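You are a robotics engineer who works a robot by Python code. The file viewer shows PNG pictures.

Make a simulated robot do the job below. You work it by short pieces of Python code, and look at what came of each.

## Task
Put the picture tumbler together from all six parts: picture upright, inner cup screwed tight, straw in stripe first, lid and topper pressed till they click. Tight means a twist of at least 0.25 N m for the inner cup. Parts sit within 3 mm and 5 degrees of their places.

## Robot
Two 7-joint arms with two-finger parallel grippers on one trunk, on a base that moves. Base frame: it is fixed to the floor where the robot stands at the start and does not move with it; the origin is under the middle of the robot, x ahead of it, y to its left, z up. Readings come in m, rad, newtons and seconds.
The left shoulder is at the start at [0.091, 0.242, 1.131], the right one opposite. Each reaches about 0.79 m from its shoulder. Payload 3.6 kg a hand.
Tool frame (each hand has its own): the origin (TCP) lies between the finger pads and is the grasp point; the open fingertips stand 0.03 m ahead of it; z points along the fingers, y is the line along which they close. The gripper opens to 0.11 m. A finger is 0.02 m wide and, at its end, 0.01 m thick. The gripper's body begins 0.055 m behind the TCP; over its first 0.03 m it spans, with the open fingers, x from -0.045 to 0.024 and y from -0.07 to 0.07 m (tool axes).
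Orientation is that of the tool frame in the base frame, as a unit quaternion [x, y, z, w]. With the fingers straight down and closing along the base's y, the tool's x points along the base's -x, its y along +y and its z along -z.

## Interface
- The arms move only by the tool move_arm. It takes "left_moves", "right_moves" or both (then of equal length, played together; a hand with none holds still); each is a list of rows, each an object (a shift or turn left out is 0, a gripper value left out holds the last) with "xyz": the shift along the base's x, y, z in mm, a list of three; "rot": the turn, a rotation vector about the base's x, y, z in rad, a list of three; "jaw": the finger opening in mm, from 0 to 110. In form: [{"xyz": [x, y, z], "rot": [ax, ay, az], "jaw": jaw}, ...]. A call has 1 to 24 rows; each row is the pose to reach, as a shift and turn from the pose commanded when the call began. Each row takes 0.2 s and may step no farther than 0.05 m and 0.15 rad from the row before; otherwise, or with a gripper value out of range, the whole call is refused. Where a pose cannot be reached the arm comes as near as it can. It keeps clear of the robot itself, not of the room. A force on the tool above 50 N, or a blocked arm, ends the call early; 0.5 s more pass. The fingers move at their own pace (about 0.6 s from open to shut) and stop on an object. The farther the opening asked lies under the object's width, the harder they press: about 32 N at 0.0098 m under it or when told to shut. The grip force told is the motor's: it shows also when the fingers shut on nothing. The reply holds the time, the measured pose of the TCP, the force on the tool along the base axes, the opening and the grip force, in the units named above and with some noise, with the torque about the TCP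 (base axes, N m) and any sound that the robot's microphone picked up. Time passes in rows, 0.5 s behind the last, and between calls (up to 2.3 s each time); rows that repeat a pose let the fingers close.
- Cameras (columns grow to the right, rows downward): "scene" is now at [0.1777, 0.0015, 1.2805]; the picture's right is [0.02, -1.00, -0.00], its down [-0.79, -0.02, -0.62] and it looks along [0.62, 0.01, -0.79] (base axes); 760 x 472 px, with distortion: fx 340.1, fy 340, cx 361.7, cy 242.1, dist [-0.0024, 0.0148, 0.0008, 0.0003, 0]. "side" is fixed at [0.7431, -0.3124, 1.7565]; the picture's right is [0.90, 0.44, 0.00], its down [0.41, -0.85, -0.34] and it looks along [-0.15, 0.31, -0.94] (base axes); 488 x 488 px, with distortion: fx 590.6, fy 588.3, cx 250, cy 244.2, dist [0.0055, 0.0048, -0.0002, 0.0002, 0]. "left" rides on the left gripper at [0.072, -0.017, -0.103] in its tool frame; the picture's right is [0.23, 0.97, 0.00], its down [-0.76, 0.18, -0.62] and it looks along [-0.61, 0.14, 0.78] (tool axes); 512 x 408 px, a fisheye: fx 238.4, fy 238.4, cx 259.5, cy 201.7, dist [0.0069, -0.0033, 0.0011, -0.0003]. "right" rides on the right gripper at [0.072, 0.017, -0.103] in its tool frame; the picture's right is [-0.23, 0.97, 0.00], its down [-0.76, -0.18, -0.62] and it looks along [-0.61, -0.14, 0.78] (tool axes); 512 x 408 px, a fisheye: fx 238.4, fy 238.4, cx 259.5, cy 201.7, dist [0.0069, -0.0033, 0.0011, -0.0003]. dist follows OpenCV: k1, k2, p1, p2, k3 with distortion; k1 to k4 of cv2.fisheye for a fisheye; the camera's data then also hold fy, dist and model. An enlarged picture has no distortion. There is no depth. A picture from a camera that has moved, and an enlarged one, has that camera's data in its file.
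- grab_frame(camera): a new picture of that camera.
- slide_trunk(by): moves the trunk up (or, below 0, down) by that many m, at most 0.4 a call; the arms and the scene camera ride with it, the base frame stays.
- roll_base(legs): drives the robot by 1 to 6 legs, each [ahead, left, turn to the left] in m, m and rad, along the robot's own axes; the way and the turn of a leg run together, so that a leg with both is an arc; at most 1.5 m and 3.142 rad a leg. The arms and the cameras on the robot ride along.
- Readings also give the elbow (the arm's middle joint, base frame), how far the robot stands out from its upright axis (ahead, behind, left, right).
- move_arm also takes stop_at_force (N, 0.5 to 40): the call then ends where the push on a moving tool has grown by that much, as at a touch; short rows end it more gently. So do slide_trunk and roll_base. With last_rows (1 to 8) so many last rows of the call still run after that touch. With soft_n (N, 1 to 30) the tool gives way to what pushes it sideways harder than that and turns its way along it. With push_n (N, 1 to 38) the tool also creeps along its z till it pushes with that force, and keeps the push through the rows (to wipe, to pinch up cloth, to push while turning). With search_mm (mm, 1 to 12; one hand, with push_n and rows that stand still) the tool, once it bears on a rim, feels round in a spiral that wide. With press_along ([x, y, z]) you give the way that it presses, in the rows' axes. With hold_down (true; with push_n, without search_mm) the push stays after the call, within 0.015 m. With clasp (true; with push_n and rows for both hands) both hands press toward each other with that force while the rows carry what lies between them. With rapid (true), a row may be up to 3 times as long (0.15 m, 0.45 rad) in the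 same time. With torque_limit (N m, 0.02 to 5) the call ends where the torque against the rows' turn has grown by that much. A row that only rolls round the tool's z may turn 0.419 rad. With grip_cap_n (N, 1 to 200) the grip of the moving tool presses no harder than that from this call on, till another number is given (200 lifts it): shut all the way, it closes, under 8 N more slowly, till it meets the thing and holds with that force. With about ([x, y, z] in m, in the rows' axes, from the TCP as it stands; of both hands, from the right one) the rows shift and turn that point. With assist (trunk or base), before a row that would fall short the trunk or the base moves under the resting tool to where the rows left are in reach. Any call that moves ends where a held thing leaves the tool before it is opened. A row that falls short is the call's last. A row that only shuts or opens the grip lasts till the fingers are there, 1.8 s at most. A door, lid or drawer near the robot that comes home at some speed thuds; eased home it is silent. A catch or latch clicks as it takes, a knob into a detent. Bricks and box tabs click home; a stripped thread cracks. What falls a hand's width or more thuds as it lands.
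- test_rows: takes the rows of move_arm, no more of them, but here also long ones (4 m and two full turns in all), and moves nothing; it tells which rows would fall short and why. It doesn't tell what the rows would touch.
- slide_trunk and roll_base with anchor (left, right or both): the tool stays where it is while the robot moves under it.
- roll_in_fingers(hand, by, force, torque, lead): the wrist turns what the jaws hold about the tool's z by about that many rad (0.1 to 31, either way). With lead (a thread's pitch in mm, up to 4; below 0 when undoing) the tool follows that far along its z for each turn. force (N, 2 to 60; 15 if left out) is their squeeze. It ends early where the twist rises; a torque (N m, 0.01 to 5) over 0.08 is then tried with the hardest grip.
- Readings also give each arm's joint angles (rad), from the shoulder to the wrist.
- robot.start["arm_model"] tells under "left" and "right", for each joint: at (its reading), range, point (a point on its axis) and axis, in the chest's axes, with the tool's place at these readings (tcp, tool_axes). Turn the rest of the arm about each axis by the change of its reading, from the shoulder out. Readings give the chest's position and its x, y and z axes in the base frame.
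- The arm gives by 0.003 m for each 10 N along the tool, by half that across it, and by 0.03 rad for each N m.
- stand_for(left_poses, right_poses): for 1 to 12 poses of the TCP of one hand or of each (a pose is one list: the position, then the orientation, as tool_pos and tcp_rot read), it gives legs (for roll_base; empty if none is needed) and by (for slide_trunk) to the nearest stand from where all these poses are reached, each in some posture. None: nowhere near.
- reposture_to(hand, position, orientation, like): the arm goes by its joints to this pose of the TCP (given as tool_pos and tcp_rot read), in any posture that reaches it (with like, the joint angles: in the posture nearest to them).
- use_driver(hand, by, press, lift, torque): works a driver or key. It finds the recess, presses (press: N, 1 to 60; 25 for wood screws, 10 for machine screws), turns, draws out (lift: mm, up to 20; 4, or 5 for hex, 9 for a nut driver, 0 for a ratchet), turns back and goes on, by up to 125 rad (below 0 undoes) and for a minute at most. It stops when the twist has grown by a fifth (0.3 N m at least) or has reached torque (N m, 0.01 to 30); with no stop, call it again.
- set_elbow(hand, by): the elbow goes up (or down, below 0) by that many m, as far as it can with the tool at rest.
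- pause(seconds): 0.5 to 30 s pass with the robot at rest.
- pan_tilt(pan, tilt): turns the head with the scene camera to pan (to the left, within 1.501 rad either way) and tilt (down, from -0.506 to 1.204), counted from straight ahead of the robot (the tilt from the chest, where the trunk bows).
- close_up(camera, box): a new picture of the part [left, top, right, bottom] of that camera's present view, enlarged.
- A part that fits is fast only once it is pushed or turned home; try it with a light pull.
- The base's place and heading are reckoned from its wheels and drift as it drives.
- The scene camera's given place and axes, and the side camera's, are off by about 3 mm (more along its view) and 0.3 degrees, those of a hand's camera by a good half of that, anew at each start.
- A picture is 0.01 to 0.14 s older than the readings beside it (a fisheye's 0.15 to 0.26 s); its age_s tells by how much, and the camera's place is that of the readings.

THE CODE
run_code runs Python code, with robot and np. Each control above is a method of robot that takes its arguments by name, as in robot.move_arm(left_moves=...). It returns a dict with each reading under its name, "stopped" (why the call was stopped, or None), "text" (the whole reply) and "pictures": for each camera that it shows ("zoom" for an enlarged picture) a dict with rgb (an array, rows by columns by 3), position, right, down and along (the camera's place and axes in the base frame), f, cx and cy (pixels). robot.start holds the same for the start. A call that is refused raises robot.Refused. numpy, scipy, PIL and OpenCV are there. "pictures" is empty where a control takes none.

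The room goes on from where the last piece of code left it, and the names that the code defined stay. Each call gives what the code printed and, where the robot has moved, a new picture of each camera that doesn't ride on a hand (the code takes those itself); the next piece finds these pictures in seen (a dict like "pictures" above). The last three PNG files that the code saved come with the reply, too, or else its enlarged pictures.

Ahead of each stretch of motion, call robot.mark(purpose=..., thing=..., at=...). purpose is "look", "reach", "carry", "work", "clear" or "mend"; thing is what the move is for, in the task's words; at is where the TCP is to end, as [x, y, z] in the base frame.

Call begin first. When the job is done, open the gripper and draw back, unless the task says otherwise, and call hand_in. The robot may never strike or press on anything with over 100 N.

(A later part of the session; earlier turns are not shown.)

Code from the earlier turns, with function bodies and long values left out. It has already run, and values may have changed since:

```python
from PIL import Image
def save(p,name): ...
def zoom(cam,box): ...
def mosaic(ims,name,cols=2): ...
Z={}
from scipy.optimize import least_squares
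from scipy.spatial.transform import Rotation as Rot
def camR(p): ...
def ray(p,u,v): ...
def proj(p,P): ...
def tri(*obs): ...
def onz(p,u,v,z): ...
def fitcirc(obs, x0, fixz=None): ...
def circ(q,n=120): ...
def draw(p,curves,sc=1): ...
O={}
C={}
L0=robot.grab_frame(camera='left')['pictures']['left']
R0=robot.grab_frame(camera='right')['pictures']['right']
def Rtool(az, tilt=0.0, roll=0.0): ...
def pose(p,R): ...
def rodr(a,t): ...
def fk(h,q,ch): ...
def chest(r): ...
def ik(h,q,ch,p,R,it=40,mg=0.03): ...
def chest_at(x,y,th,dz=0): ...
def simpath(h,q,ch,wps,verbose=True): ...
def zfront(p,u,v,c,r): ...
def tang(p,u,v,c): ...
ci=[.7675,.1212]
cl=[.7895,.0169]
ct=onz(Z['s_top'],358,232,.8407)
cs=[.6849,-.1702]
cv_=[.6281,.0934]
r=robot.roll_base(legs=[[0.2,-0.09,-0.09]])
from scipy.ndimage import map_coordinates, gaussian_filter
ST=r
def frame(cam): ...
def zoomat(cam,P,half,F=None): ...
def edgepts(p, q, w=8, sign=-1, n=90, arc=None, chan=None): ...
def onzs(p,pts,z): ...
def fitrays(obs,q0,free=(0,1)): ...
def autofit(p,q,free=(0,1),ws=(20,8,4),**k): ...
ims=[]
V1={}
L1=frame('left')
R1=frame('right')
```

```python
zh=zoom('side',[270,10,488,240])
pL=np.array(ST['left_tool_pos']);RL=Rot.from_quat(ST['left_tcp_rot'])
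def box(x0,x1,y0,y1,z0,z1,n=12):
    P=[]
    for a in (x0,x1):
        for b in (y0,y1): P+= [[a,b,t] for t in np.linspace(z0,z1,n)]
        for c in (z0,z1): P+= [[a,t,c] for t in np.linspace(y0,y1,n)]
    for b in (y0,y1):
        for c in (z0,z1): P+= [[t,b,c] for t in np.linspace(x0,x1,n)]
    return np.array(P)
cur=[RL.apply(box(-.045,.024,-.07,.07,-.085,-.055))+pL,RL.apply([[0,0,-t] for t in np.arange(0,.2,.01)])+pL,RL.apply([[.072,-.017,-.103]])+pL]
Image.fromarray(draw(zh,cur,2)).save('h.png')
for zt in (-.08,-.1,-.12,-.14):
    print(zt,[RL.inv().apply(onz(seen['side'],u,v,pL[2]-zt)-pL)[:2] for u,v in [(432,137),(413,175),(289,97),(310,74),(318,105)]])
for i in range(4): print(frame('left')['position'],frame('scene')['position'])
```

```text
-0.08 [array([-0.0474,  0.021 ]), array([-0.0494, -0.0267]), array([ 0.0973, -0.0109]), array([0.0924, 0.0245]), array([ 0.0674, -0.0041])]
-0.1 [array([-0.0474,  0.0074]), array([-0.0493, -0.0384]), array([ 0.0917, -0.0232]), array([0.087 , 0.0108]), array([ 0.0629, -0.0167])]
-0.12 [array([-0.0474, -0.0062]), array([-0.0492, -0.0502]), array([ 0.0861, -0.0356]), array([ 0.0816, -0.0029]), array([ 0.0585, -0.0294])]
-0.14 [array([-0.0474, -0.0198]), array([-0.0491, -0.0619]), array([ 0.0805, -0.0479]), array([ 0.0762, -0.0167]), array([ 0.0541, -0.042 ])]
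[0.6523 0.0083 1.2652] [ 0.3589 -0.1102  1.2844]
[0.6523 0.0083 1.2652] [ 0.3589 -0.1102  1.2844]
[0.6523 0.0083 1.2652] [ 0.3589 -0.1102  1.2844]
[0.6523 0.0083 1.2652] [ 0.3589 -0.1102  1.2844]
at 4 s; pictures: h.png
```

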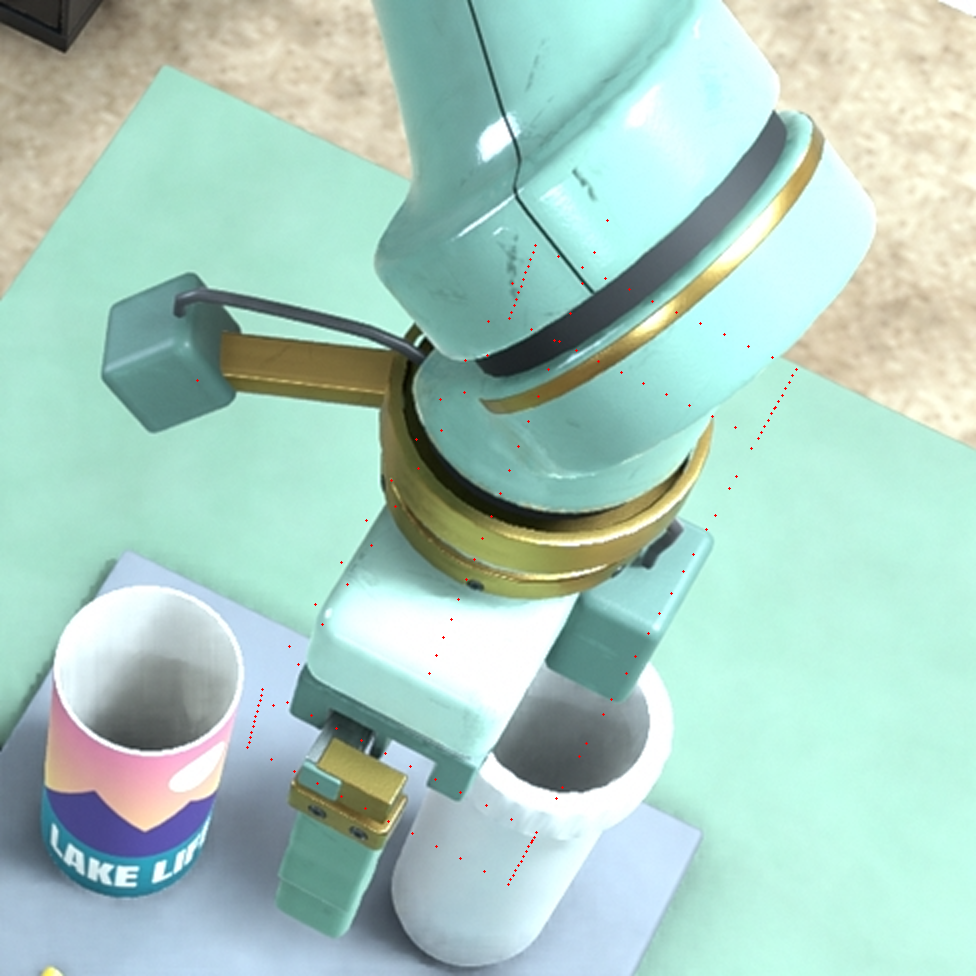

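View /workdir/runs/start0/m3.png

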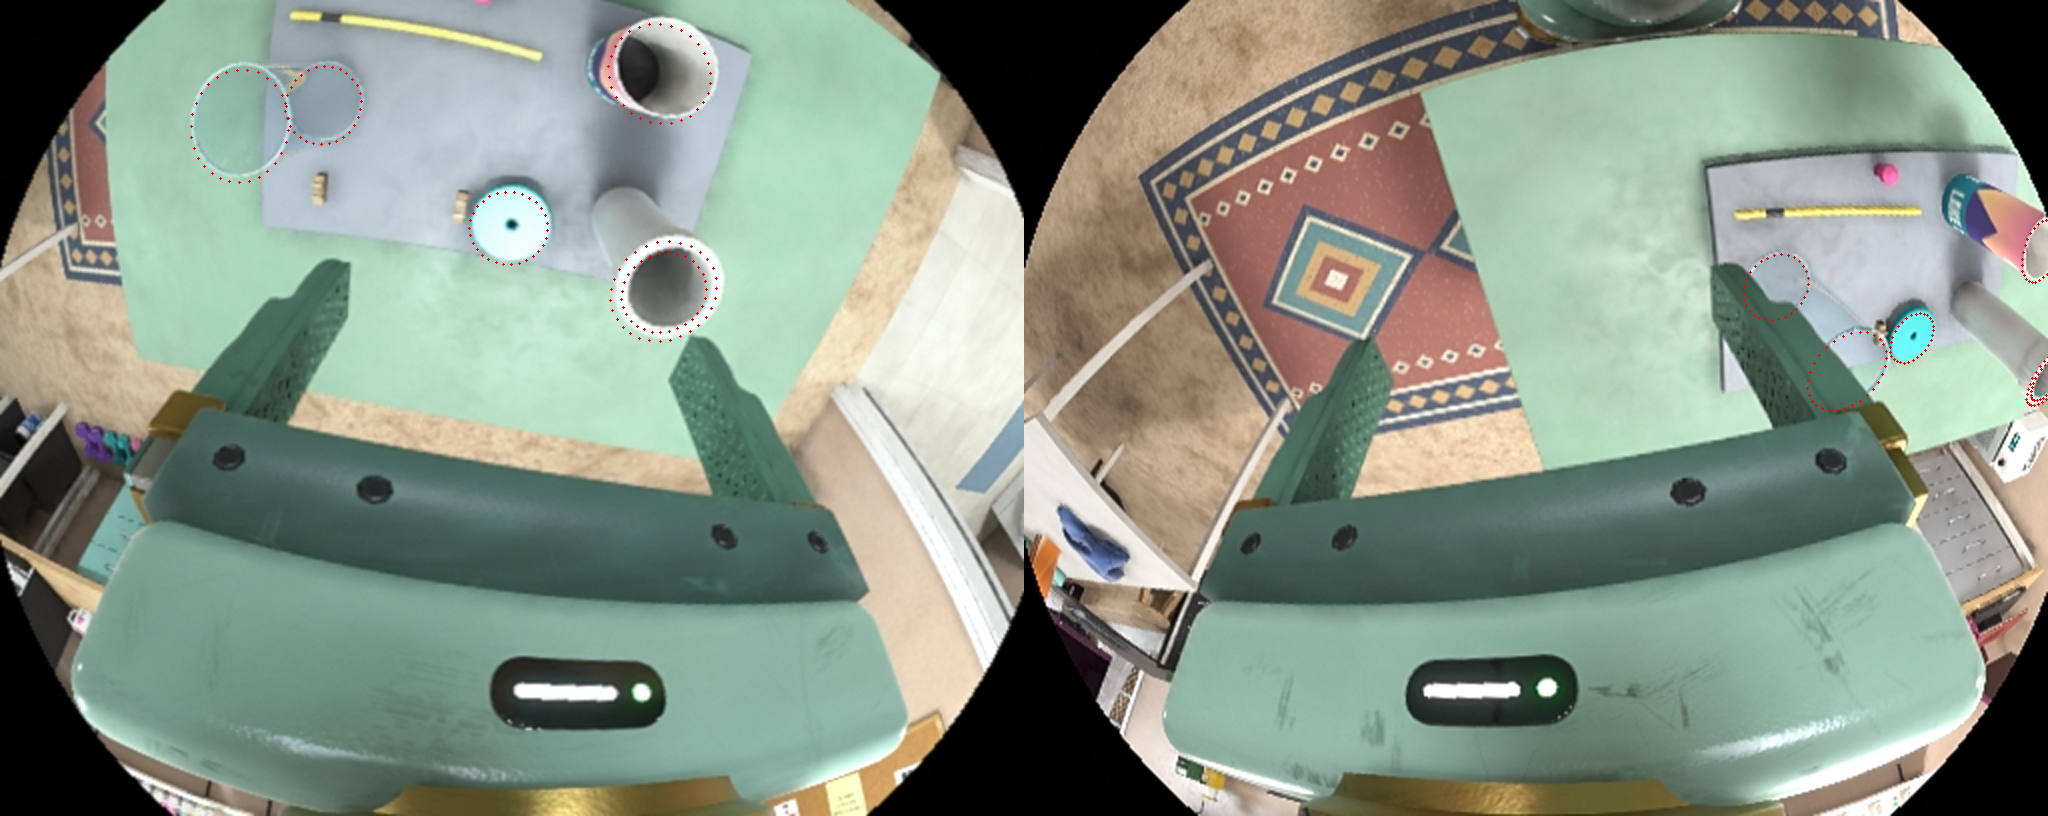

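```python
VL1={}
for k,hf in [('slv',.045),('sh',.048),('in_out',.045),('lid',.045)]:
    q0=C[k]+[-.001,.002,0,0];z=zoomat('left',q0[:3],hf);q,e,pts=autofit(z,q0,free=(0,1,3));VL1[k]=(z,pts);print(k,q,e,len(pts),'joint',fitrays([V1[k],VL1[k]],q,(0,1,2,3)))
CMD={h:[np.array(ST[h+'_tool_pos']),Rot.from_quat(ST[h+'_tcp_rot']),110.] for h in ('left','right')}
def dense(h,wps,rad=0.03):
    # wps: (pos,Rot or None,jaw or None[,corner radius])
    P=[CMD[h][0]];R=[CMD[h][1]];J=[CMD[h][2]];RD=[0]
    for w in wps:
        P.append(np.array(w[0],float));R.append(w[1] if w[1] is not None else R[-1]);J.append(w[2] if w[2] is not None else J[-1]);RD.append(w[3] if len(w)>3 else rad)
    Q=[R[0].as_quat()]
    for x in R[1:]:
        q=x.as_quat();Q.append(q if q@Q[-1]>=0 else -q)
    def at(i,s):
        q=(Rot.from_rotvec((R[i+1]*R[i].inv()).as_rotvec()*s)*R[i]).as_quat();q=q if q@(Q[i]+Q[i+1])>=0 else -q
        return np.r_[P[i]+(P[i+1]-P[i])*s,q,J[i]+(J[i+1]-J[i])*s]
    n=len(P)-1;Ln=[max(np.linalg.norm(P[i+1]-P[i]),1e-6) for i in range(n)];X=[]
    for i in range(n):
        a=min(.5,RD[i]/Ln[i]) if i>0 else 0;b=1-min(.5,RD[i+1]/Ln[i]) if i<n-1 else 1
        X+=[at(i,s) for s in np.linspace(a,b,30)]
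        if i<n-1:
            A,B,Cc=at(i,b),at(i,1),at(i+1,min(.5,RD[i+1]/Ln[i+1]))
            X+=[(1-t)**2*A+2*t*(1-t)*B+t*t*Cc for t in np.linspace(0,1,20)]
    X=np.array(X);X[:,3:7]/=np.linalg.norm(X[:,3:7],axis=1)[:,None];return X
def cost(X,v,w):
    R=Rot.from_quat(X[:,3:7]);return np.r_[0,np.cumsum(np.maximum(np.linalg.norm(np.diff(X[:,:3],axis=0),axis=1)/v,(R[1:]*R[:-1].inv()).magnitude()/w)+1e-7)]
def plan(left=None,right=None,v=0.042,w=0.145,n=None,rad=0.03,ease=True):
    D={h:dense(h,x,rad) for h,x in (('left',left),('right',right)) if x};S={h:cost(D[h],v,w) for h in D}
    L=max(s[-1] for s in S.values());n=n or max(1,int(np.ceil(L+(0.9 if ease and L>1 else 0))))
    st=np.ones(n)
    if ease and n>=3: st[0]=.6;st[-1]=.5
    f=np.cumsum(st)/st.sum();out={};end={}
    for h in D:
        Y=np.array([np.interp(f*S[h][-1],S[h],D[h][:,k]) for k in range(8)]).T;rows=[];prev=np.zeros(3)
        for y in Y:
            rv=(Rot.from_quat(y[3:7])*CMD[h][1].inv()).as_rotvec();m=np.linalg.norm(rv)
            if m>1e-6:
                alt=rv*(1-2*np.pi/m)
                if np.linalg.norm(alt-prev)<np.linalg.norm(rv-prev):rv=alt
            prev=rv;rows.append(dict(xyz=[round(float(a),2) for a in (y[:3]-CMD[h][0])*1000],rot=[round(float(a),5) for a in rv],jaw=round(float(np.clip(y[7],0,110)),1)))
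        out[h+'_moves']=rows;end[h]=[Y[-1,:3],Rot.from_quat(Y[-1,3:7]),float(Y[-1,7])]
    return out,end
def brief(r,hands=('left','right')):
    skip=('left_','right_','trunk','robot x','stands','chest','head')
    print('|'.join(l for l in r['text'].split('\n') if not l.startswith(skip)),'| stopped:',r['stopped'])
    for h in hands:
        p=np.array(r[h+'_tool_pos']);R=Rot.from_quat(r[h+'_tcp_rot'])
        print(' ',h,p,'d_mm',np.round((p-CMD[h][0])*1000,1),'drot',np.round((R*CMD[h][1].inv()).as_rotvec(),3),'F',r[h+'_ft_force'],'M',r[h+'_moment'],'w',r[h+'_grip_width'],'gf',r[h+'_grip_force'],'q',np.round(r[h+'_joint angles'],2),'elb',np.round(r[h+'_elbow'],2))
def run(pl,**k):
    global ST
    r=robot.move_arm(**pl[0],**k);ST=r
    for h in pl[1]: CMD[h]=list(pl[1][h])
    brief(r)
    if r['stopped']:
        for h in pl[1]: sync(h)
    return r
def sync(h): CMD[h][0]=np.array(ST[h+'_tool_pos']);CMD[h][1]=Rot.from_quat(ST[h+'_tcp_rot'])
def test(pl):
    print('rows',[len(x) for x in pl[0].values()],robot.test_rows(**pl[0])['text'])
def jaw(h,j,**k):
    return run(({h+'_moves':[dict(jaw=j)]},{h:[CMD[h][0],CMD[h][1],j]}),**k)
SH=np.array([.6838,-.1680]);SV=np.array([.6265,.0968])
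RH=Rtool(70,80,180);dH=RH.apply([0,0,1]);pH=np.r_[SH,.866]-0.010*dH
pl=plan(left=[(np.r_[SV,1.05],Rtool(-20),96),(np.r_[SV,.995],None,92)],right=[(pH-0.12*dH+[0,0,.02],RH,106,.05),(pH-0.075*dH,RH,104)])
test(pl)
```

```text
slv [0.623  0.0982 0.9481 0.0342] 0.03 89 joint (array([0.6233, 0.0973, 0.9513, 0.0339]), 0.11)
sh [ 0.681  -0.1688  0.9721  0.0388] 0.04 84 joint (array([ 0.6809, -0.1674,  0.9755,  0.0379]), 0.1)
in_out [0.764  0.1269 0.9838 0.0376] 0.01 90 joint (array([0.7643, 0.1231, 0.9855, 0.0369]), 0.24)
lid [0.7858 0.0213 0.831  0.0364] 0.03 90 joint (array([0.7851, 0.0212, 0.8333, 0.0362]), 0.06)
rows [17, 17] every row is in reach
at 4 s; pictures: scene, side, 055_zoom.png, 057_zoom.png, 059_zoom.png
```

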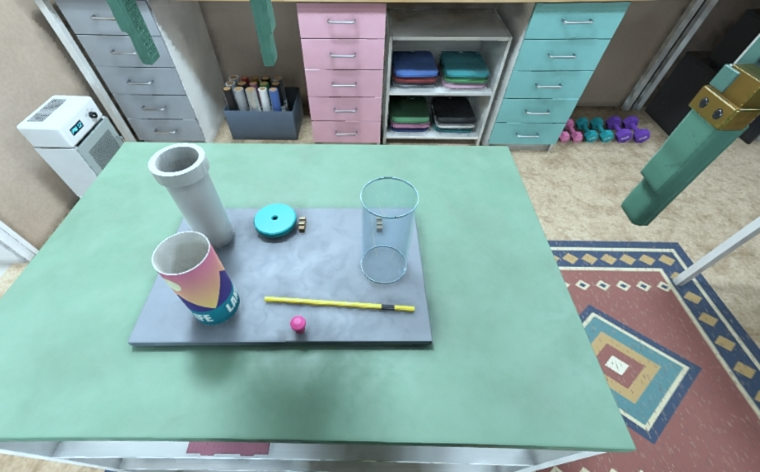

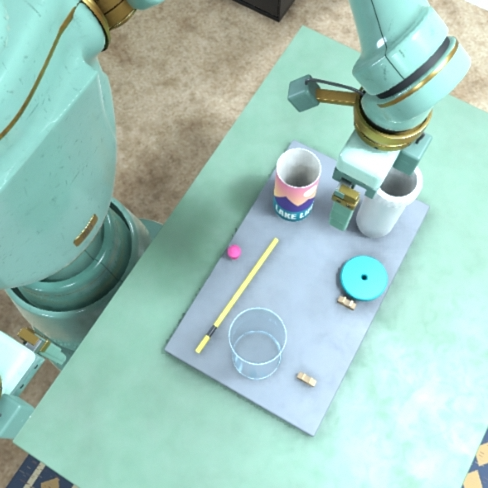

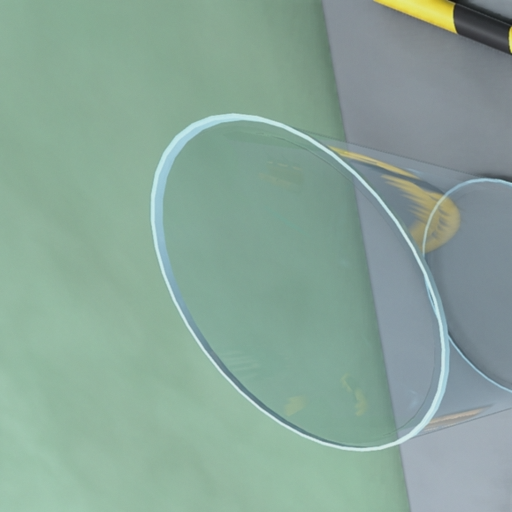

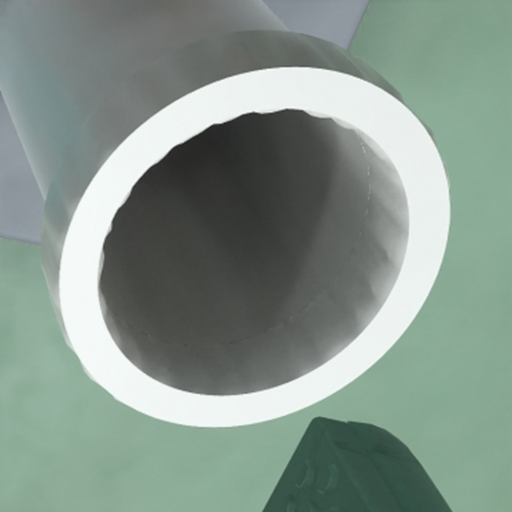

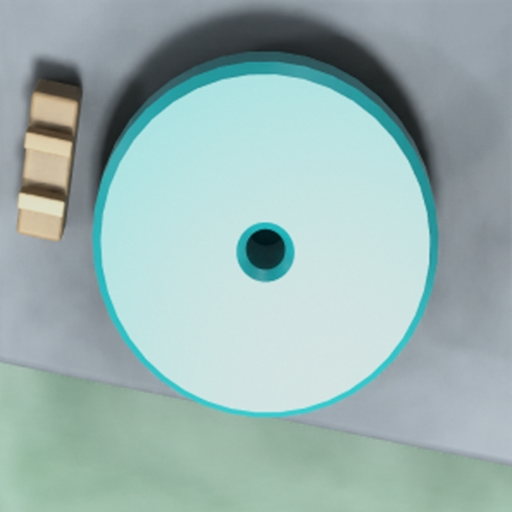

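```python
SH=np.array([.682,-.168]);SV=np.array([.624,.0973]);pH=np.r_[SH,.869]-0.010*dH
pl=plan(left=[(np.r_[SV,1.06],Rtool(-20),96),(np.r_[SV,1.005],None,92)],right=[(pH-0.12*dH+[0,0,.02],RH,106,.05),(pH-0.075*dH,RH,104)])
robot.mark(purpose='reach',thing='picture sleeve (left hand) and tumbler shell (right hand)',at=[.624,.097,.968])
r=run(pl)
VL2={};VR2={}
q0=np.r_[SV,.951,.0339];z=zoomat('left',q0[:3],.045);q,e,pts=autofit(z,q0,free=(0,1,2));VL2['slv']=(z,pts);print('sleeve',q,e,len(pts),fitrays([VL1['slv'],VL2['slv']],q,(0,1,2,3)));a=draw(z,[circ(q,40)])
R2=frame('right');L2=frame('left')
mosaic([draw(L2,[circ(q,30)],2),draw(R2,[circ(np.r_[SH,.975,.0383],40),circ(np.r_[SH,.8205,.0383],40)],2),a],'m4.png')
print(r['chest position'],r['chest axes'])
```

```text
time_s: 8.6|left joints allow a turn about the tool's z of: [5.236, -1.92]|right joints allow a turn about the tool's z of: [6.109, -1.571] | stopped: None
  left [0.6261 0.0969 1.0031] d_mm [ 2.1 -0.4 -1.9] drot [0.003 0.004 0.001] F [-0.1, 0.5, 0.5] M [0.03, -0.01, -0.01] w 0.0913 gf 0.1 q [ 2.02  0.98 -1.66  2.14  2.39 -1.95  1.53] elb [0.52 0.36 1.18]
  right [ 0.6556 -0.2462  0.8822] d_mm [ 2.2  0.5 -1.6] drot [-0.002 -0.001 -0.003] F [-0.2, 0.1, -0.9] M [0.03, 0.02, -0.01] w 0.104 gf 0.1 q [ 0.79  0.93 -1.04  1.85 -0.86  0.57 -1.68] elb [ 0.37 -0.59  0.97]
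sleeve [0.6244 0.0965 0.9516 0.0339] 0.03 90 (array([0.6235, 0.0966, 0.9536, 0.0336]), 0.08)
[0.2558, -0.1024, 1.138] [[0.9785, -0.0847, -0.1882], [0.0862, 0.9963, 0.0], [0.1875, -0.0162, 0.9821]]
at 9 s; pictures: scene, side
```

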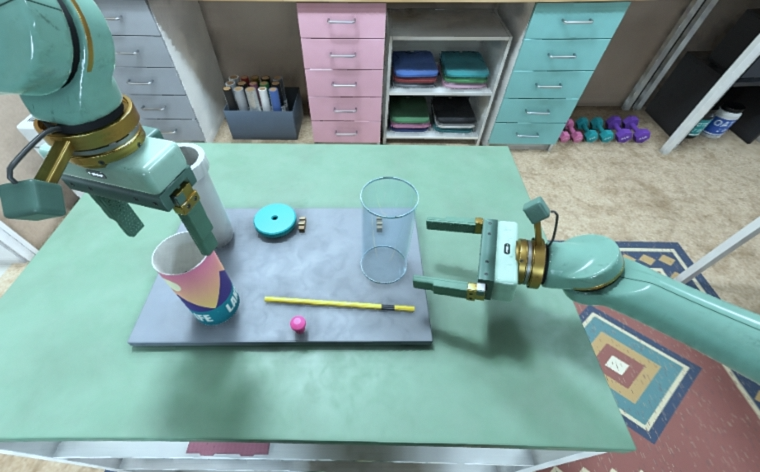

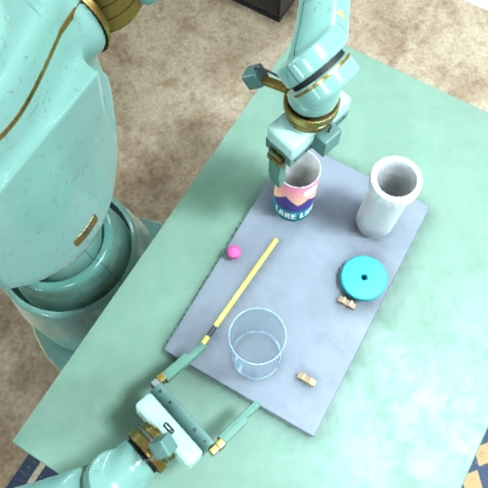

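```python
CMD['left'][0]=np.array(ST['left_tool_pos']);CMD['right'][0]=np.array(ST['right_tool_pos'])
def tool(h,r=None):
    r=r or ST;return np.array(r[h+'_tool_pos']),Rot.from_quat(r[h+'_tcp_rot'])
def fingers(h,n=6):
    p,R=tool(h);w=ST[h+'_grip_width']/2
    return [R.apply(box(-.01,.01,w,w+.01,0,.03,n))+p,R.apply(box(-.01,.01,-w,-w-.01,0,.03,n))+p]
q0=np.r_[SH,.8205,.0383];z=zoomat('right',q0[:3],.05);q,e,pts=autofit(z,q0,free=(0,1,2));print('shell bottom ring',q,e,len(pts));a=draw(z,[circ(q,40)])
mosaic([draw(L2,[circ(np.r_[SV,.952,.0339],30)]+fingers('left',2),1.5),draw(R2,[circ(np.r_[SH,.975,.0383],40),circ(np.r_[SH,.8205,.0383],40)]+fingers('right',2),1.5),a],'m4.png')
p,R=tool('left');zs=zoomat('scene',p+R.apply([0,0,.02]),.07);zd=zoomat('side',p+R.apply([0,0,.02]),.07)
p,R=tool('right');zs2=zoomat('scene',p+R.apply([0,0,.02]),.07);zd2=zoomat('side',p+R.apply([0,0,.02]),.07)
mosaic([draw(zs,fingers('left')),draw(zd,fingers('left')),draw(zs2,fingers('right')),draw(zd2,fingers('right'))],'m5.png')
```

```text
shell bottom ring [ 0.6831 -0.1644  0.8218  0.0383] 0.05 90
at 9 s; pictures: m4.png, m5.png
```

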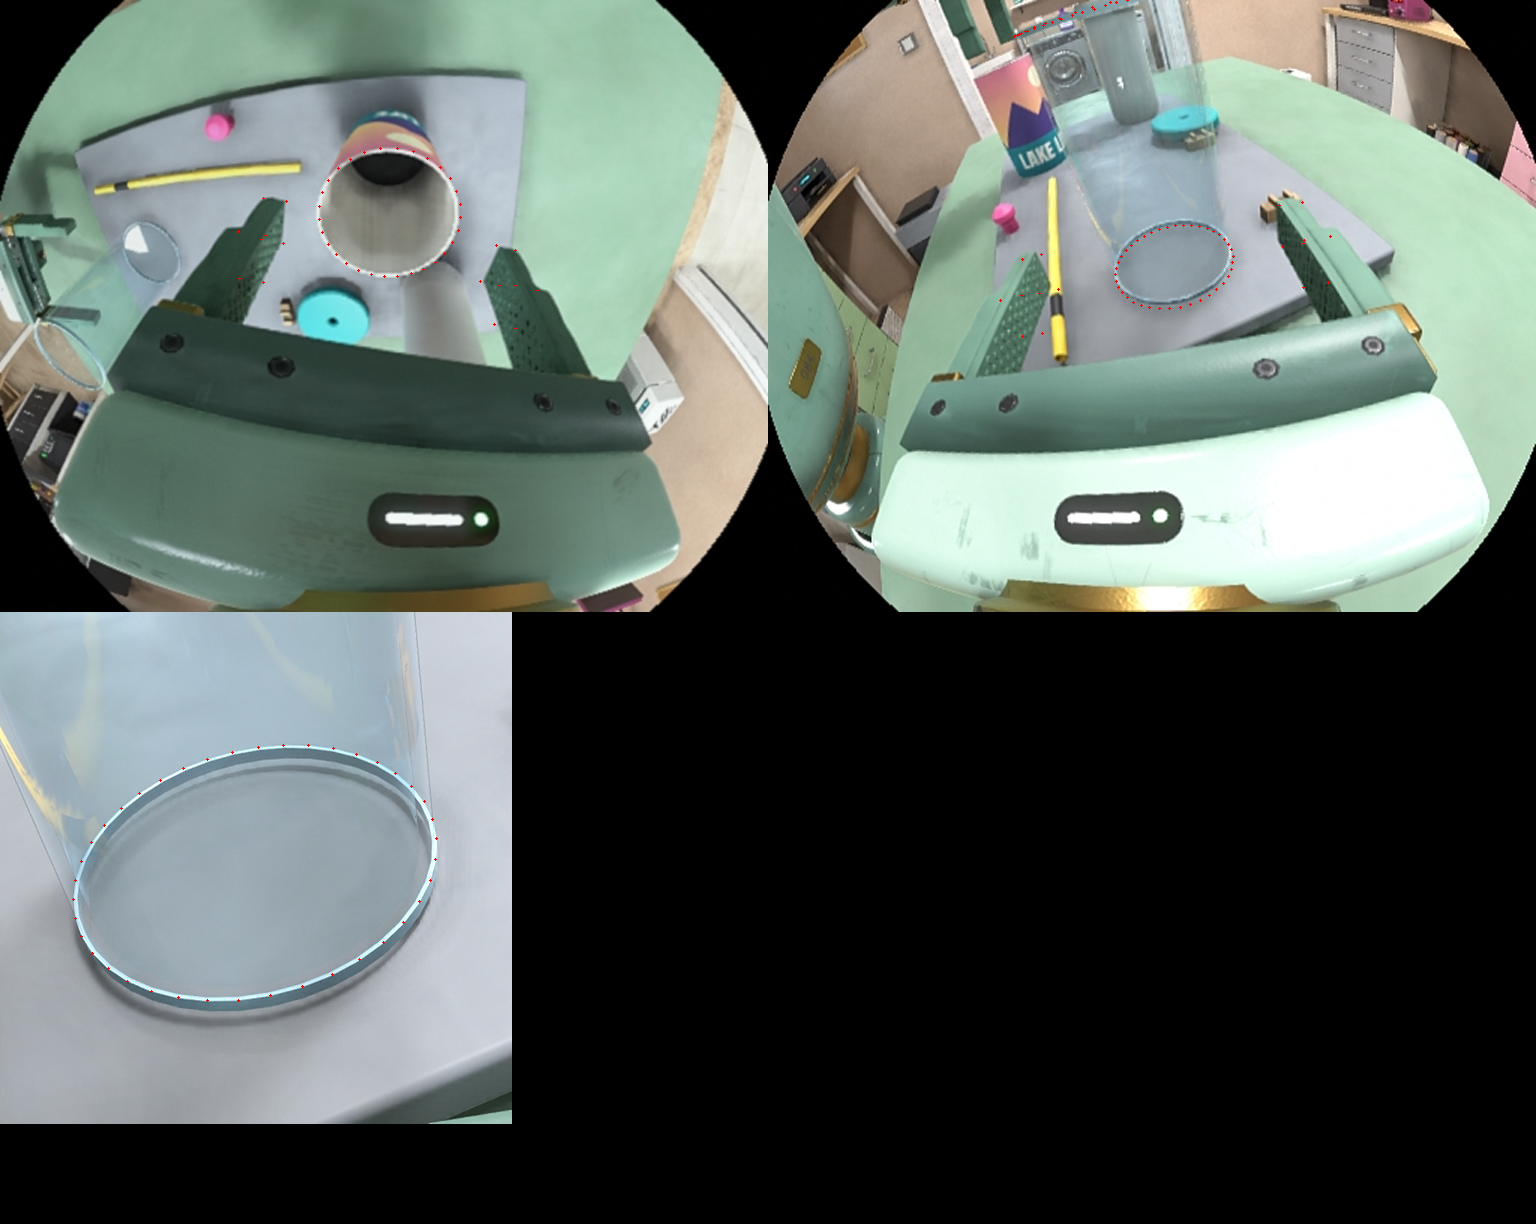

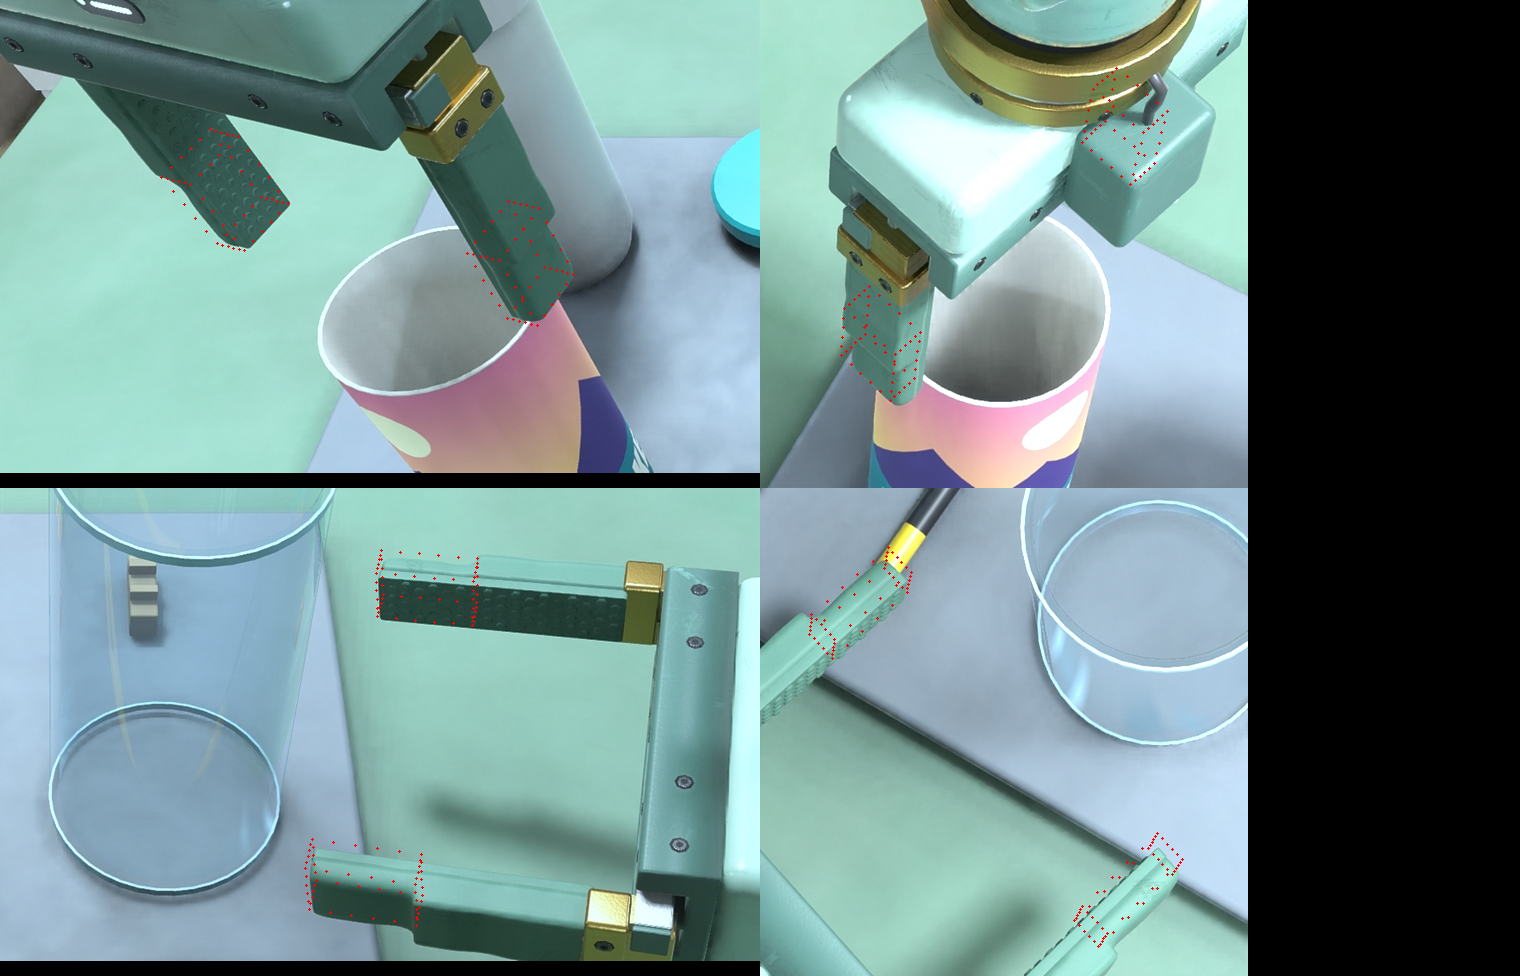

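```python
OBS=[] # (cam, view id, epoch, key, pic, pts)
for k in ['slv','sh','in_out','lid','shb']:
    for (zz,_),cam in zip(O[k],('scene','side')):
        q0=fitcirc([(zz,_)],C[k],fixz=C[k][2])[0]
        q,e,pts=autofit(zz,q0,free=(0,1,3),ws=(6,3));OBS.append((cam,cam+'0',0,k,zz,pts))
for k,zk in [('slv','l_slv'),('sh','l_sh'),('shb','l_sh'),('lid','l_lid')]:
    q,e,pts=autofit(Z[zk],C[k],free=(0,1,3),ws=(10,5,3));print(k,q,e,len(pts));OBS.append(('left','L0',0,k,Z[zk],pts))
for k in V1: OBS.append(('scene','S1',1,k)+V1[k])
for k in VL1: OBS.append(('left','L1',1,k)+VL1[k])
OBS.append(('left','L2',1,'slv')+VL2['slv'])
def addobs(cam,vid,k,q0,hf=.048,**kw):
    z=zoomat(cam,q0[:3],hf);q,e,pts=autofit(z,np.array(q0),free=(0,1,3),**kw);print(cam,k,q,e,len(pts))
    if e<.12 and len(pts)>40:OBS.append((cam,vid,1,k,z,pts))
    return draw(z,[circ(q,40)])
addobs('right','R2','shb',[.6831,-.1644,.8218,.0383]);addobs('scene','S2','shb',[.684,-.168,.8176,.0383]);addobs('scene','S2','sh',[.6845,-.168,.9721,.0383])
addobs('left','L2','shb',[.682,-.167,.821,.0383]);addobs('left','L2','lid',[.7855,.021,.834,.0362])
def campts(p,pts): return np.c_[(pts[:,0]-p['cx'])/p['f'],(pts[:,1]-p['cy'])/p['f'],np.ones(len(pts))]
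def bundle(G0):
    keys=list(G0);cams=['scene','side','left','right'];views=sorted({o[1] for o in OBS})
    dat=[(o,campts(o[4],o[5][::3]),Rot.from_matrix(camR(o[4]).T).as_matrix()) for o in OBS]
    def unpack(x):
        i=0;G={};M={};V={}
        for k in keys:G[k]=np.array(G0[k])+x[i:i+4]*1e-3;i+=4
        for c in cams:M[c]=x[i:i+6]*1e-3;i+=6
        for v in views:V[v]=x[i:i+6]*1e-3;i+=6
        return G,M,V,x[i:i+3]*1e-3
    def res(x):
        G,M,V,B=unpack(x);out=[]
        for (cam,vid,ep,k,p,_),d,R in dat:
            m=M[cam]+V[vid];o=p['position']+R@m[:3];Rr=R@Rot.from_rotvec(m[3:]).as_matrix()
            if ep==0 or cam=='side':
                Q=rodr([0,0,1],B[2]);o=Q@o+[B[0],B[1],0];Rr=Q@Rr
            D=d@Rr.T;q=G[k];out.append((np.linalg.norm((o+D*((q[2]-o[2])/D[:,2])[:,None])[:,:2]-q[:2],axis=1)-q[3])/0.0004)
        out=[np.clip(o_,-3,3)*.9+o_*.1 for o_ in out]
        for c in cams: out.append(M[c]/(np.array([.002,.002,.003,.004,.004,.004])*(1 if c in('scene','side') else .55)))
        for v in views: out.append(V[v]/np.array([.0002]*3+[.0007]*3))
        out.append(B/[.004,.004,.008]);out.append((G['sh'][:2]-G['shb'][:2])/.0001)
        return np.concatenate(out)
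    s=least_squares(res,np.zeros(4*len(keys)+24+6*len(views)+3));cov=np.linalg.inv(s.jac.T@s.jac)
    G,M,V,B=unpack(s.x)
    for i,k in enumerate(keys):print(k,G[k],'+-',np.round(np.sqrt(np.diag(cov))[4*i:4*i+3],1))
    for c in cams:print(c,np.round(M[c]*1000,1))
    print('drift',B,'cost',s.cost,{v:round(float(np.abs(V[v]).max()*1000),1) for v in V});return G,M,B
G0={k:C[k]+[-.003,.002,.003,0] for k in ['slv','sh','shb','in_out','lid']}
G,MNT,DR=bundle(G0)
```

```text
slv [0.6271 0.0928 0.9481 0.0342] 0.04 90
sh [ 0.685  -0.1743  0.9721  0.0391] 0.15 86
shb [ 0.6841 -0.174   0.8176  0.0391] 0.19 85
lid [0.7894 0.0153 0.831  0.0363] 0.06 53
right shb [ 0.6832 -0.1645  0.8218  0.0383] 0.04 90
scene shb [ 0.6842 -0.1682  0.8176  0.0384] 0.03 90
scene sh [ 0.6844 -0.1681  0.9721  0.0384] 0.04 90
left shb [ 0.6817 -0.1693  0.821   0.0386] 0.04 90
left lid [0.787  0.0193 0.834  0.0363] 0.04 58
slv [0.6247 0.0962 0.9525 0.0337] +- [0.7 0.7 0.9]
sh [ 0.6821 -0.1662  0.9763  0.0382] +- [0.7 0.7 0.9]
shb [ 0.6821 -0.1662  0.8232  0.0382] +- [0.8 0.7 1. ]
in_out [0.7632 0.1243 0.9883 0.0369] +- [0.7 0.7 0.9]
lid [0.7851 0.0207 0.8371 0.0358] +- [0.7 0.7 1. ]
scene [-0.9 -0.  -1.6  2.5 -1.1 -0.4]
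side [-0.9 -2.4  4.3 -0.  -1.3 -0.7]
left [-0.9  0.3  0.9 -1.2  2.5 -0.2]
right [-0.5  0.5 -1.4 -0.4 -0.3 -0.2]
drift [-0.0007  0.0005  0.0023] cost 51.281798134213865 {'L0': 0.4, 'L1': 1.1, 'L2': 0.9, 'R2': 0.0, 'S1': 0.2, 'S2': 0.2, 'scene0': 0.4, 'side0': 0.0}
at 9 s; pictures: 083_zoom.png, 085_zoom.png, 087_zoom.png
```

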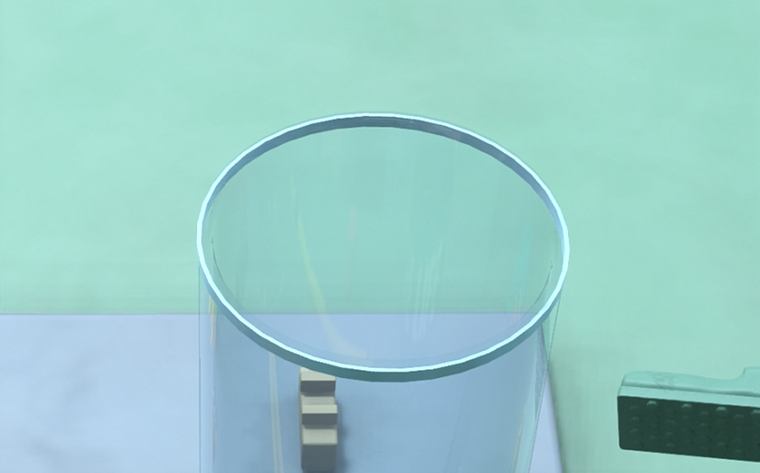

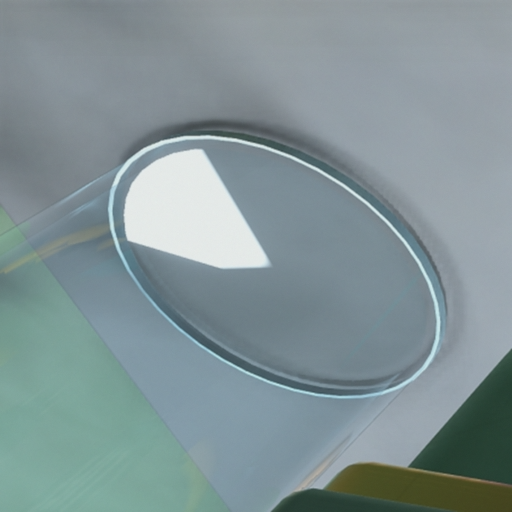

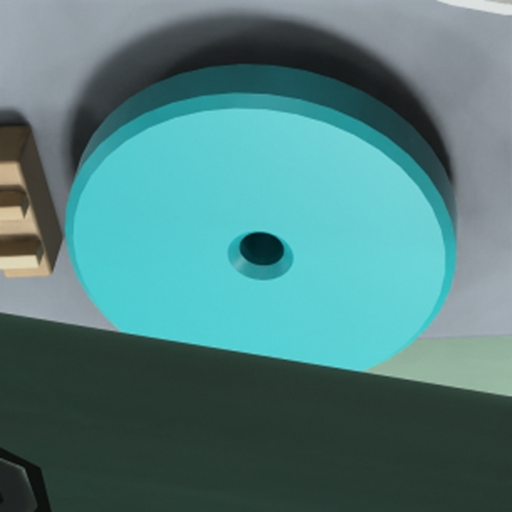

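```python
def corr(p,cam):
    p=dict(p);R=Rot.from_matrix(camR(p).T).as_matrix();m=MNT[cam];o=p['position']+R@m[:3];R=R@Rot.from_rotvec(m[3:]).as_matrix()
    if cam=='side':
        Q=rodr([0,0,1],DR[2]);o=Q@o+[DR[0],DR[1],0];R=Q@R
    p.update(position=o,right=R[:,0],down=R[:,1],along=R[:,2]);return p
def look(cam,P,half): return corr(zoomat(cam,P,half),cam)
SH=G['sh'][:2].copy();SV=G['slv'][:2].copy();pH=np.r_[SH,.870]-0.010*dH
robot.mark(purpose='reach',thing='picture sleeve (left hand) and tumbler shell (right hand)',at=[.625,.096,.968])
run(plan(left=[(np.r_[SV,.990],Rtool(-20),88),(np.r_[SV,.968],None,82)],right=[(pH-0.03*dH,RH,100),(pH,RH,92)],v=0.02))
run(plan(left=[(np.r_[SV,.968],None,0)],right=[(pH,RH,0)],n=1),grip_cap_n=6)
```

```text
time_s: 10.1|left joints allow a turn about the tool's z of: [5.236, -1.571]|right joints allow a turn about the tool's z of: [6.283, -1.571] | stopped: None
  left [0.6259 0.0971 0.9686] d_mm [1.2 0.9 0.6] drot [ 0.004 -0.001 -0.001] F [0.6, -0.4, 0.5] M [0.0, 0.02, 0.01] w 0.083 gf 0.0 q [ 1.92  0.98 -1.68  2.17  2.26 -1.88  1.52] elb [0.52 0.36 1.16]
  right [ 0.6779 -0.1758  0.872 ] d_mm [-0.9 -0.4  0.3] drot [-0.001 -0.002  0.   ] F [-0.7, -0.5, 0.4] M [0.01, 0.01, 0.01] w 0.0911 gf 0.0 q [ 0.9   0.74 -1.18  1.77 -0.96  0.43 -1.52] elb [ 0.42 -0.55  0.95]
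time_s: 12.0|left joints allow a turn about the tool's z of: [5.236, -1.571]|right joints allow a turn about the tool's z of: [6.283, -1.571] | stopped: None
  left [0.6261 0.0973 0.9687] d_mm [1.4 1.1 0.7] drot [ 0.004  0.001 -0.001] F [-1.1, 0.7, 2.4] M [0.04, 0.05, -0.01] w 0.0672 gf 8.0 q [ 1.92  0.98 -1.68  2.16  2.26 -1.88  1.52] elb [0.52 0.36 1.16]
  right [ 0.6776 -0.1765  0.8729] d_mm [-1.2 -1.1  1.2] drot [-0.001 -0.004 -0.002] F [-0.3, 0.2, 0.1] M [-0.01, 0.08, -0.01] w 0.0763 gf 6.5 q [ 0.9   0.74 -1.17  1.77 -0.96  0.44 -1.53] elb [ 0.42 -0.55  0.95]
at 12 s; pictures: scene, side
```

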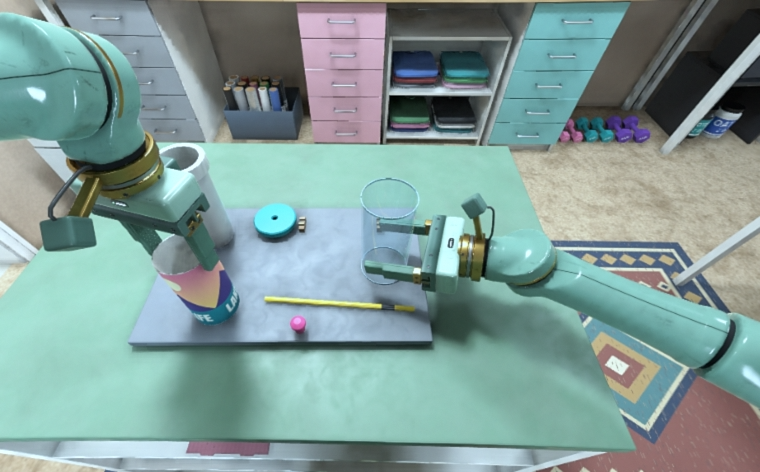

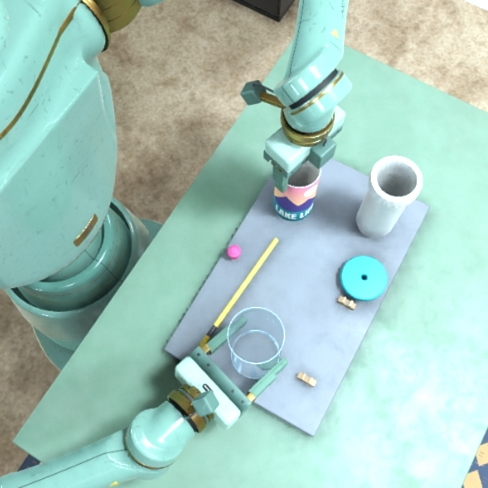

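```python
def camtool(h):
    s=1 if h=='left' else -1;a=np.radians(13.15);b=np.radians(38.5)
    ri=np.array([s*np.sin(a),np.cos(a),0]);al=np.array([-np.sin(b)*np.cos(a),s*np.sin(b)*np.sin(a),np.cos(b)])
    return np.array([.0725,-s*.0169,-.1033]),Rot.from_matrix(np.array([ri,np.cross(al,ri),al]).T)
def ctool(h,F=None):
    F=F or frame(h);t,Rc=camtool(h);R=Rot.from_matrix(camR(F).T)*Rc.inv();return F['position']-R.apply(t),R
for h,F in (('left',L0),('right',R0),('left',L2),('right',R2),('left',None),('right',None)):
    p,R=ctool(h,F);print(h,p,R.as_quat())
print(CMD['left'][0],CMD['left'][1].as_quat(),CMD['right'][0],CMD['right'][1].as_quat())
def meas(cam,q0,free=(0,1),hf=.048,**k):
    z=look(cam,q0[:3],hf);q,e,pts=autofit(z,np.array(q0,float),free=free,**k);print(' ',cam,q,e,len(pts));return q,z,pts
for cam in ('scene','side'): meas(cam,G['sh'],free=(0,1,3));meas(cam,G['shb'],free=(0,1,3))
meas('right',G['shb']);meas('left',G['slv'],free=(0,1,2))
pl=plan(left=[(np.r_[SV,1.10]+[.003,-.01,0],None,None,.09),([SH[0]-.015,SH[1]+.07,1.148],Rtool(-38),None,.04),(np.r_[SH,1.140],Rtool(-45),None)])
test(pl)
```

```text
left [0.5222 0.1613 1.1596] [-0.0005  1.     -0.0005 -0.0002]
right [ 0.3309 -0.2419  1.1399] [-0.0002  1.     -0.0004  0.0002]
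left [0.6267 0.0969 1.004 ] [ 0.1737  0.9848 -0.0001 -0.0013]
right [ 0.655  -0.2446  0.8834] [ 0.6281  0.4403  0.5267 -0.3663]
left [0.626  0.0971 0.9693] [ 0.1738  0.9848  0.0014 -0.0008]
right [ 0.6776 -0.1757  0.8713] [ 0.6271  0.4397  0.5278 -0.3672]
[0.6247 0.0962 0.968 ] [0.1736 0.9848 0.     0.    ] [ 0.6788 -0.1754  0.8717] [ 0.6275  0.4394  0.5265 -0.3687]
  scene [ 0.6801 -0.1663  0.9763  0.0382] 0.01 90
  scene [ 0.68   -0.1663  0.8232  0.0381] 0.05 75
  side [ 0.68   -0.1664  0.9763  0.0382] 0.05 89
  side [ 0.68   -0.1663  0.8232  0.0381] 0.05 79
  right [ 0.679  -0.1687  0.8232  0.0382] 0.14 49
  left [0.6251 0.0976 0.952  0.0337] 0.06 89
rows [10] every row is in reach
at 12 s; pictures: scene, side, 100_zoom.png, 102_zoom.png, 104_zoom.png
```

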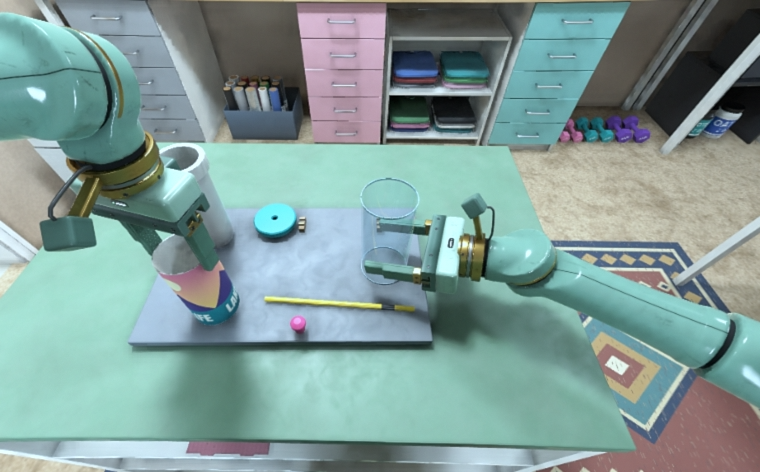

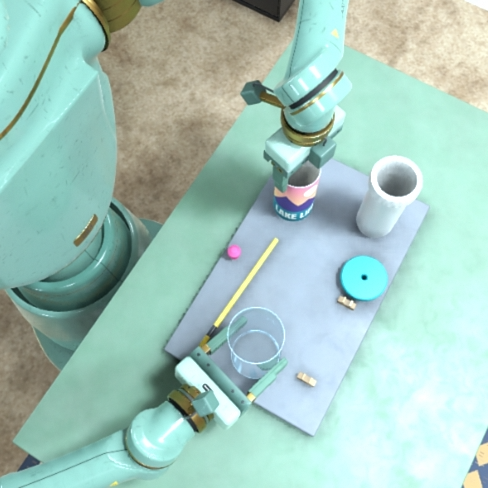

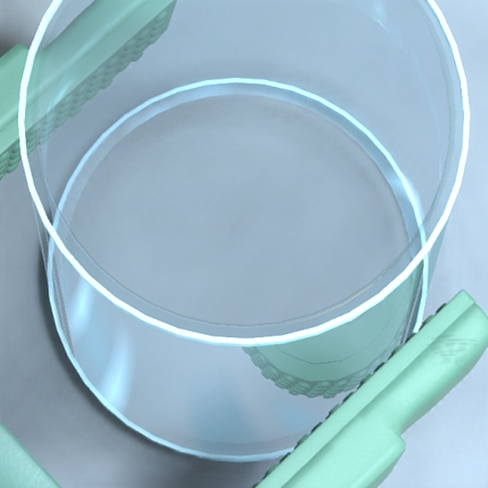

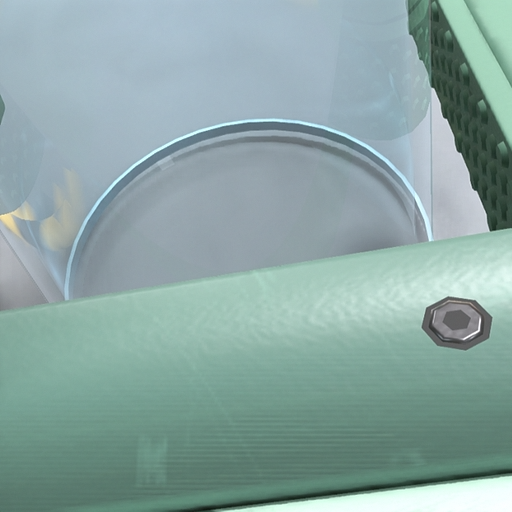

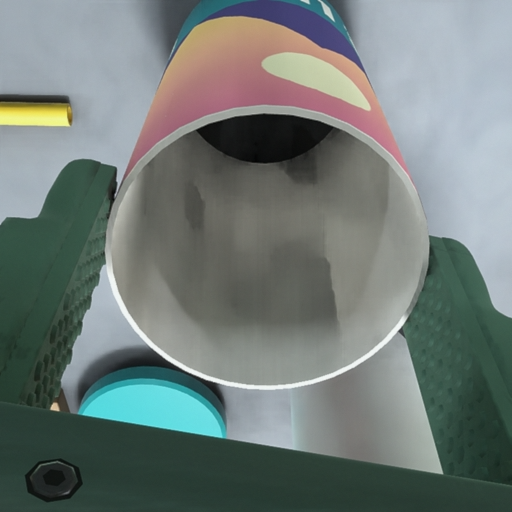

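```python
CMD['left'][0]=CMD['left'][0]+[.001,.0007,.0007];CMD['right'][0]=CMD['right'][0]+[-.0008,-.0002,.0004]
SH=np.array([.680,-.1663]);G['sh'][:2]=SH;G['shb'][:2]=SH
robot.mark(purpose='carry',thing='picture sleeve',at=[.680,-.166,1.01])
p0=CMD['left'][0]
run(plan(left=[([p0[0]+.003,p0[1]-.01,1.11],None,None,.09),([SH[0]-.015,SH[1]+.07,1.150],Rtool(-38),None,.04),(np.r_[SH,1.139],Rtool(-45),None)],v=.036))
def cyl(c,z0,z1,r,n=40): return [circ([c[0],c[1],z,r],n) for z in (z0,z1)]
p,R=tool('left');ims=[];ZZ={}
for cam in ('scene','side','left','right'):
    z=look(cam,np.r_[SH,.985],.05);ZZ[cam]=z;ims.append(draw(z,[circ([p[0],p[1],p[2]-.152,.0337],30),circ(G['sh'],16)]))
mosaic(ims,'m6.png')
```

```text
time_s: 14.8|left joints allow a turn about the tool's z of: [4.887, -1.92] | stopped: None
  left [ 0.6775 -0.1673  1.1388] d_mm [-2.5 -1.  -0.2] drot [0.003 0.003 0.001] F [-0.5, -0.9, 0.0] M [0.01, 0.02, -0.03] w 0.0672 gf 7.9 q [ 2.18  0.04 -1.53  1.22  2.73 -2.21  1.31] elb [0.59 0.1  1.26]
  right [ 0.6774 -0.1763  0.8729] d_mm [-0.6 -0.7  0.8] drot [-0.001 -0.004 -0.002] F [0.3, -0.4, 0.6] M [0.01, 0.04, 0.01] w 0.0763 gf 6.5 q [ 0.9   0.74 -1.17  1.77 -0.96  0.44 -1.53] elb [ 0.42 -0.55  0.95]
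at 15 s; pictures: scene, side, m6.png
```

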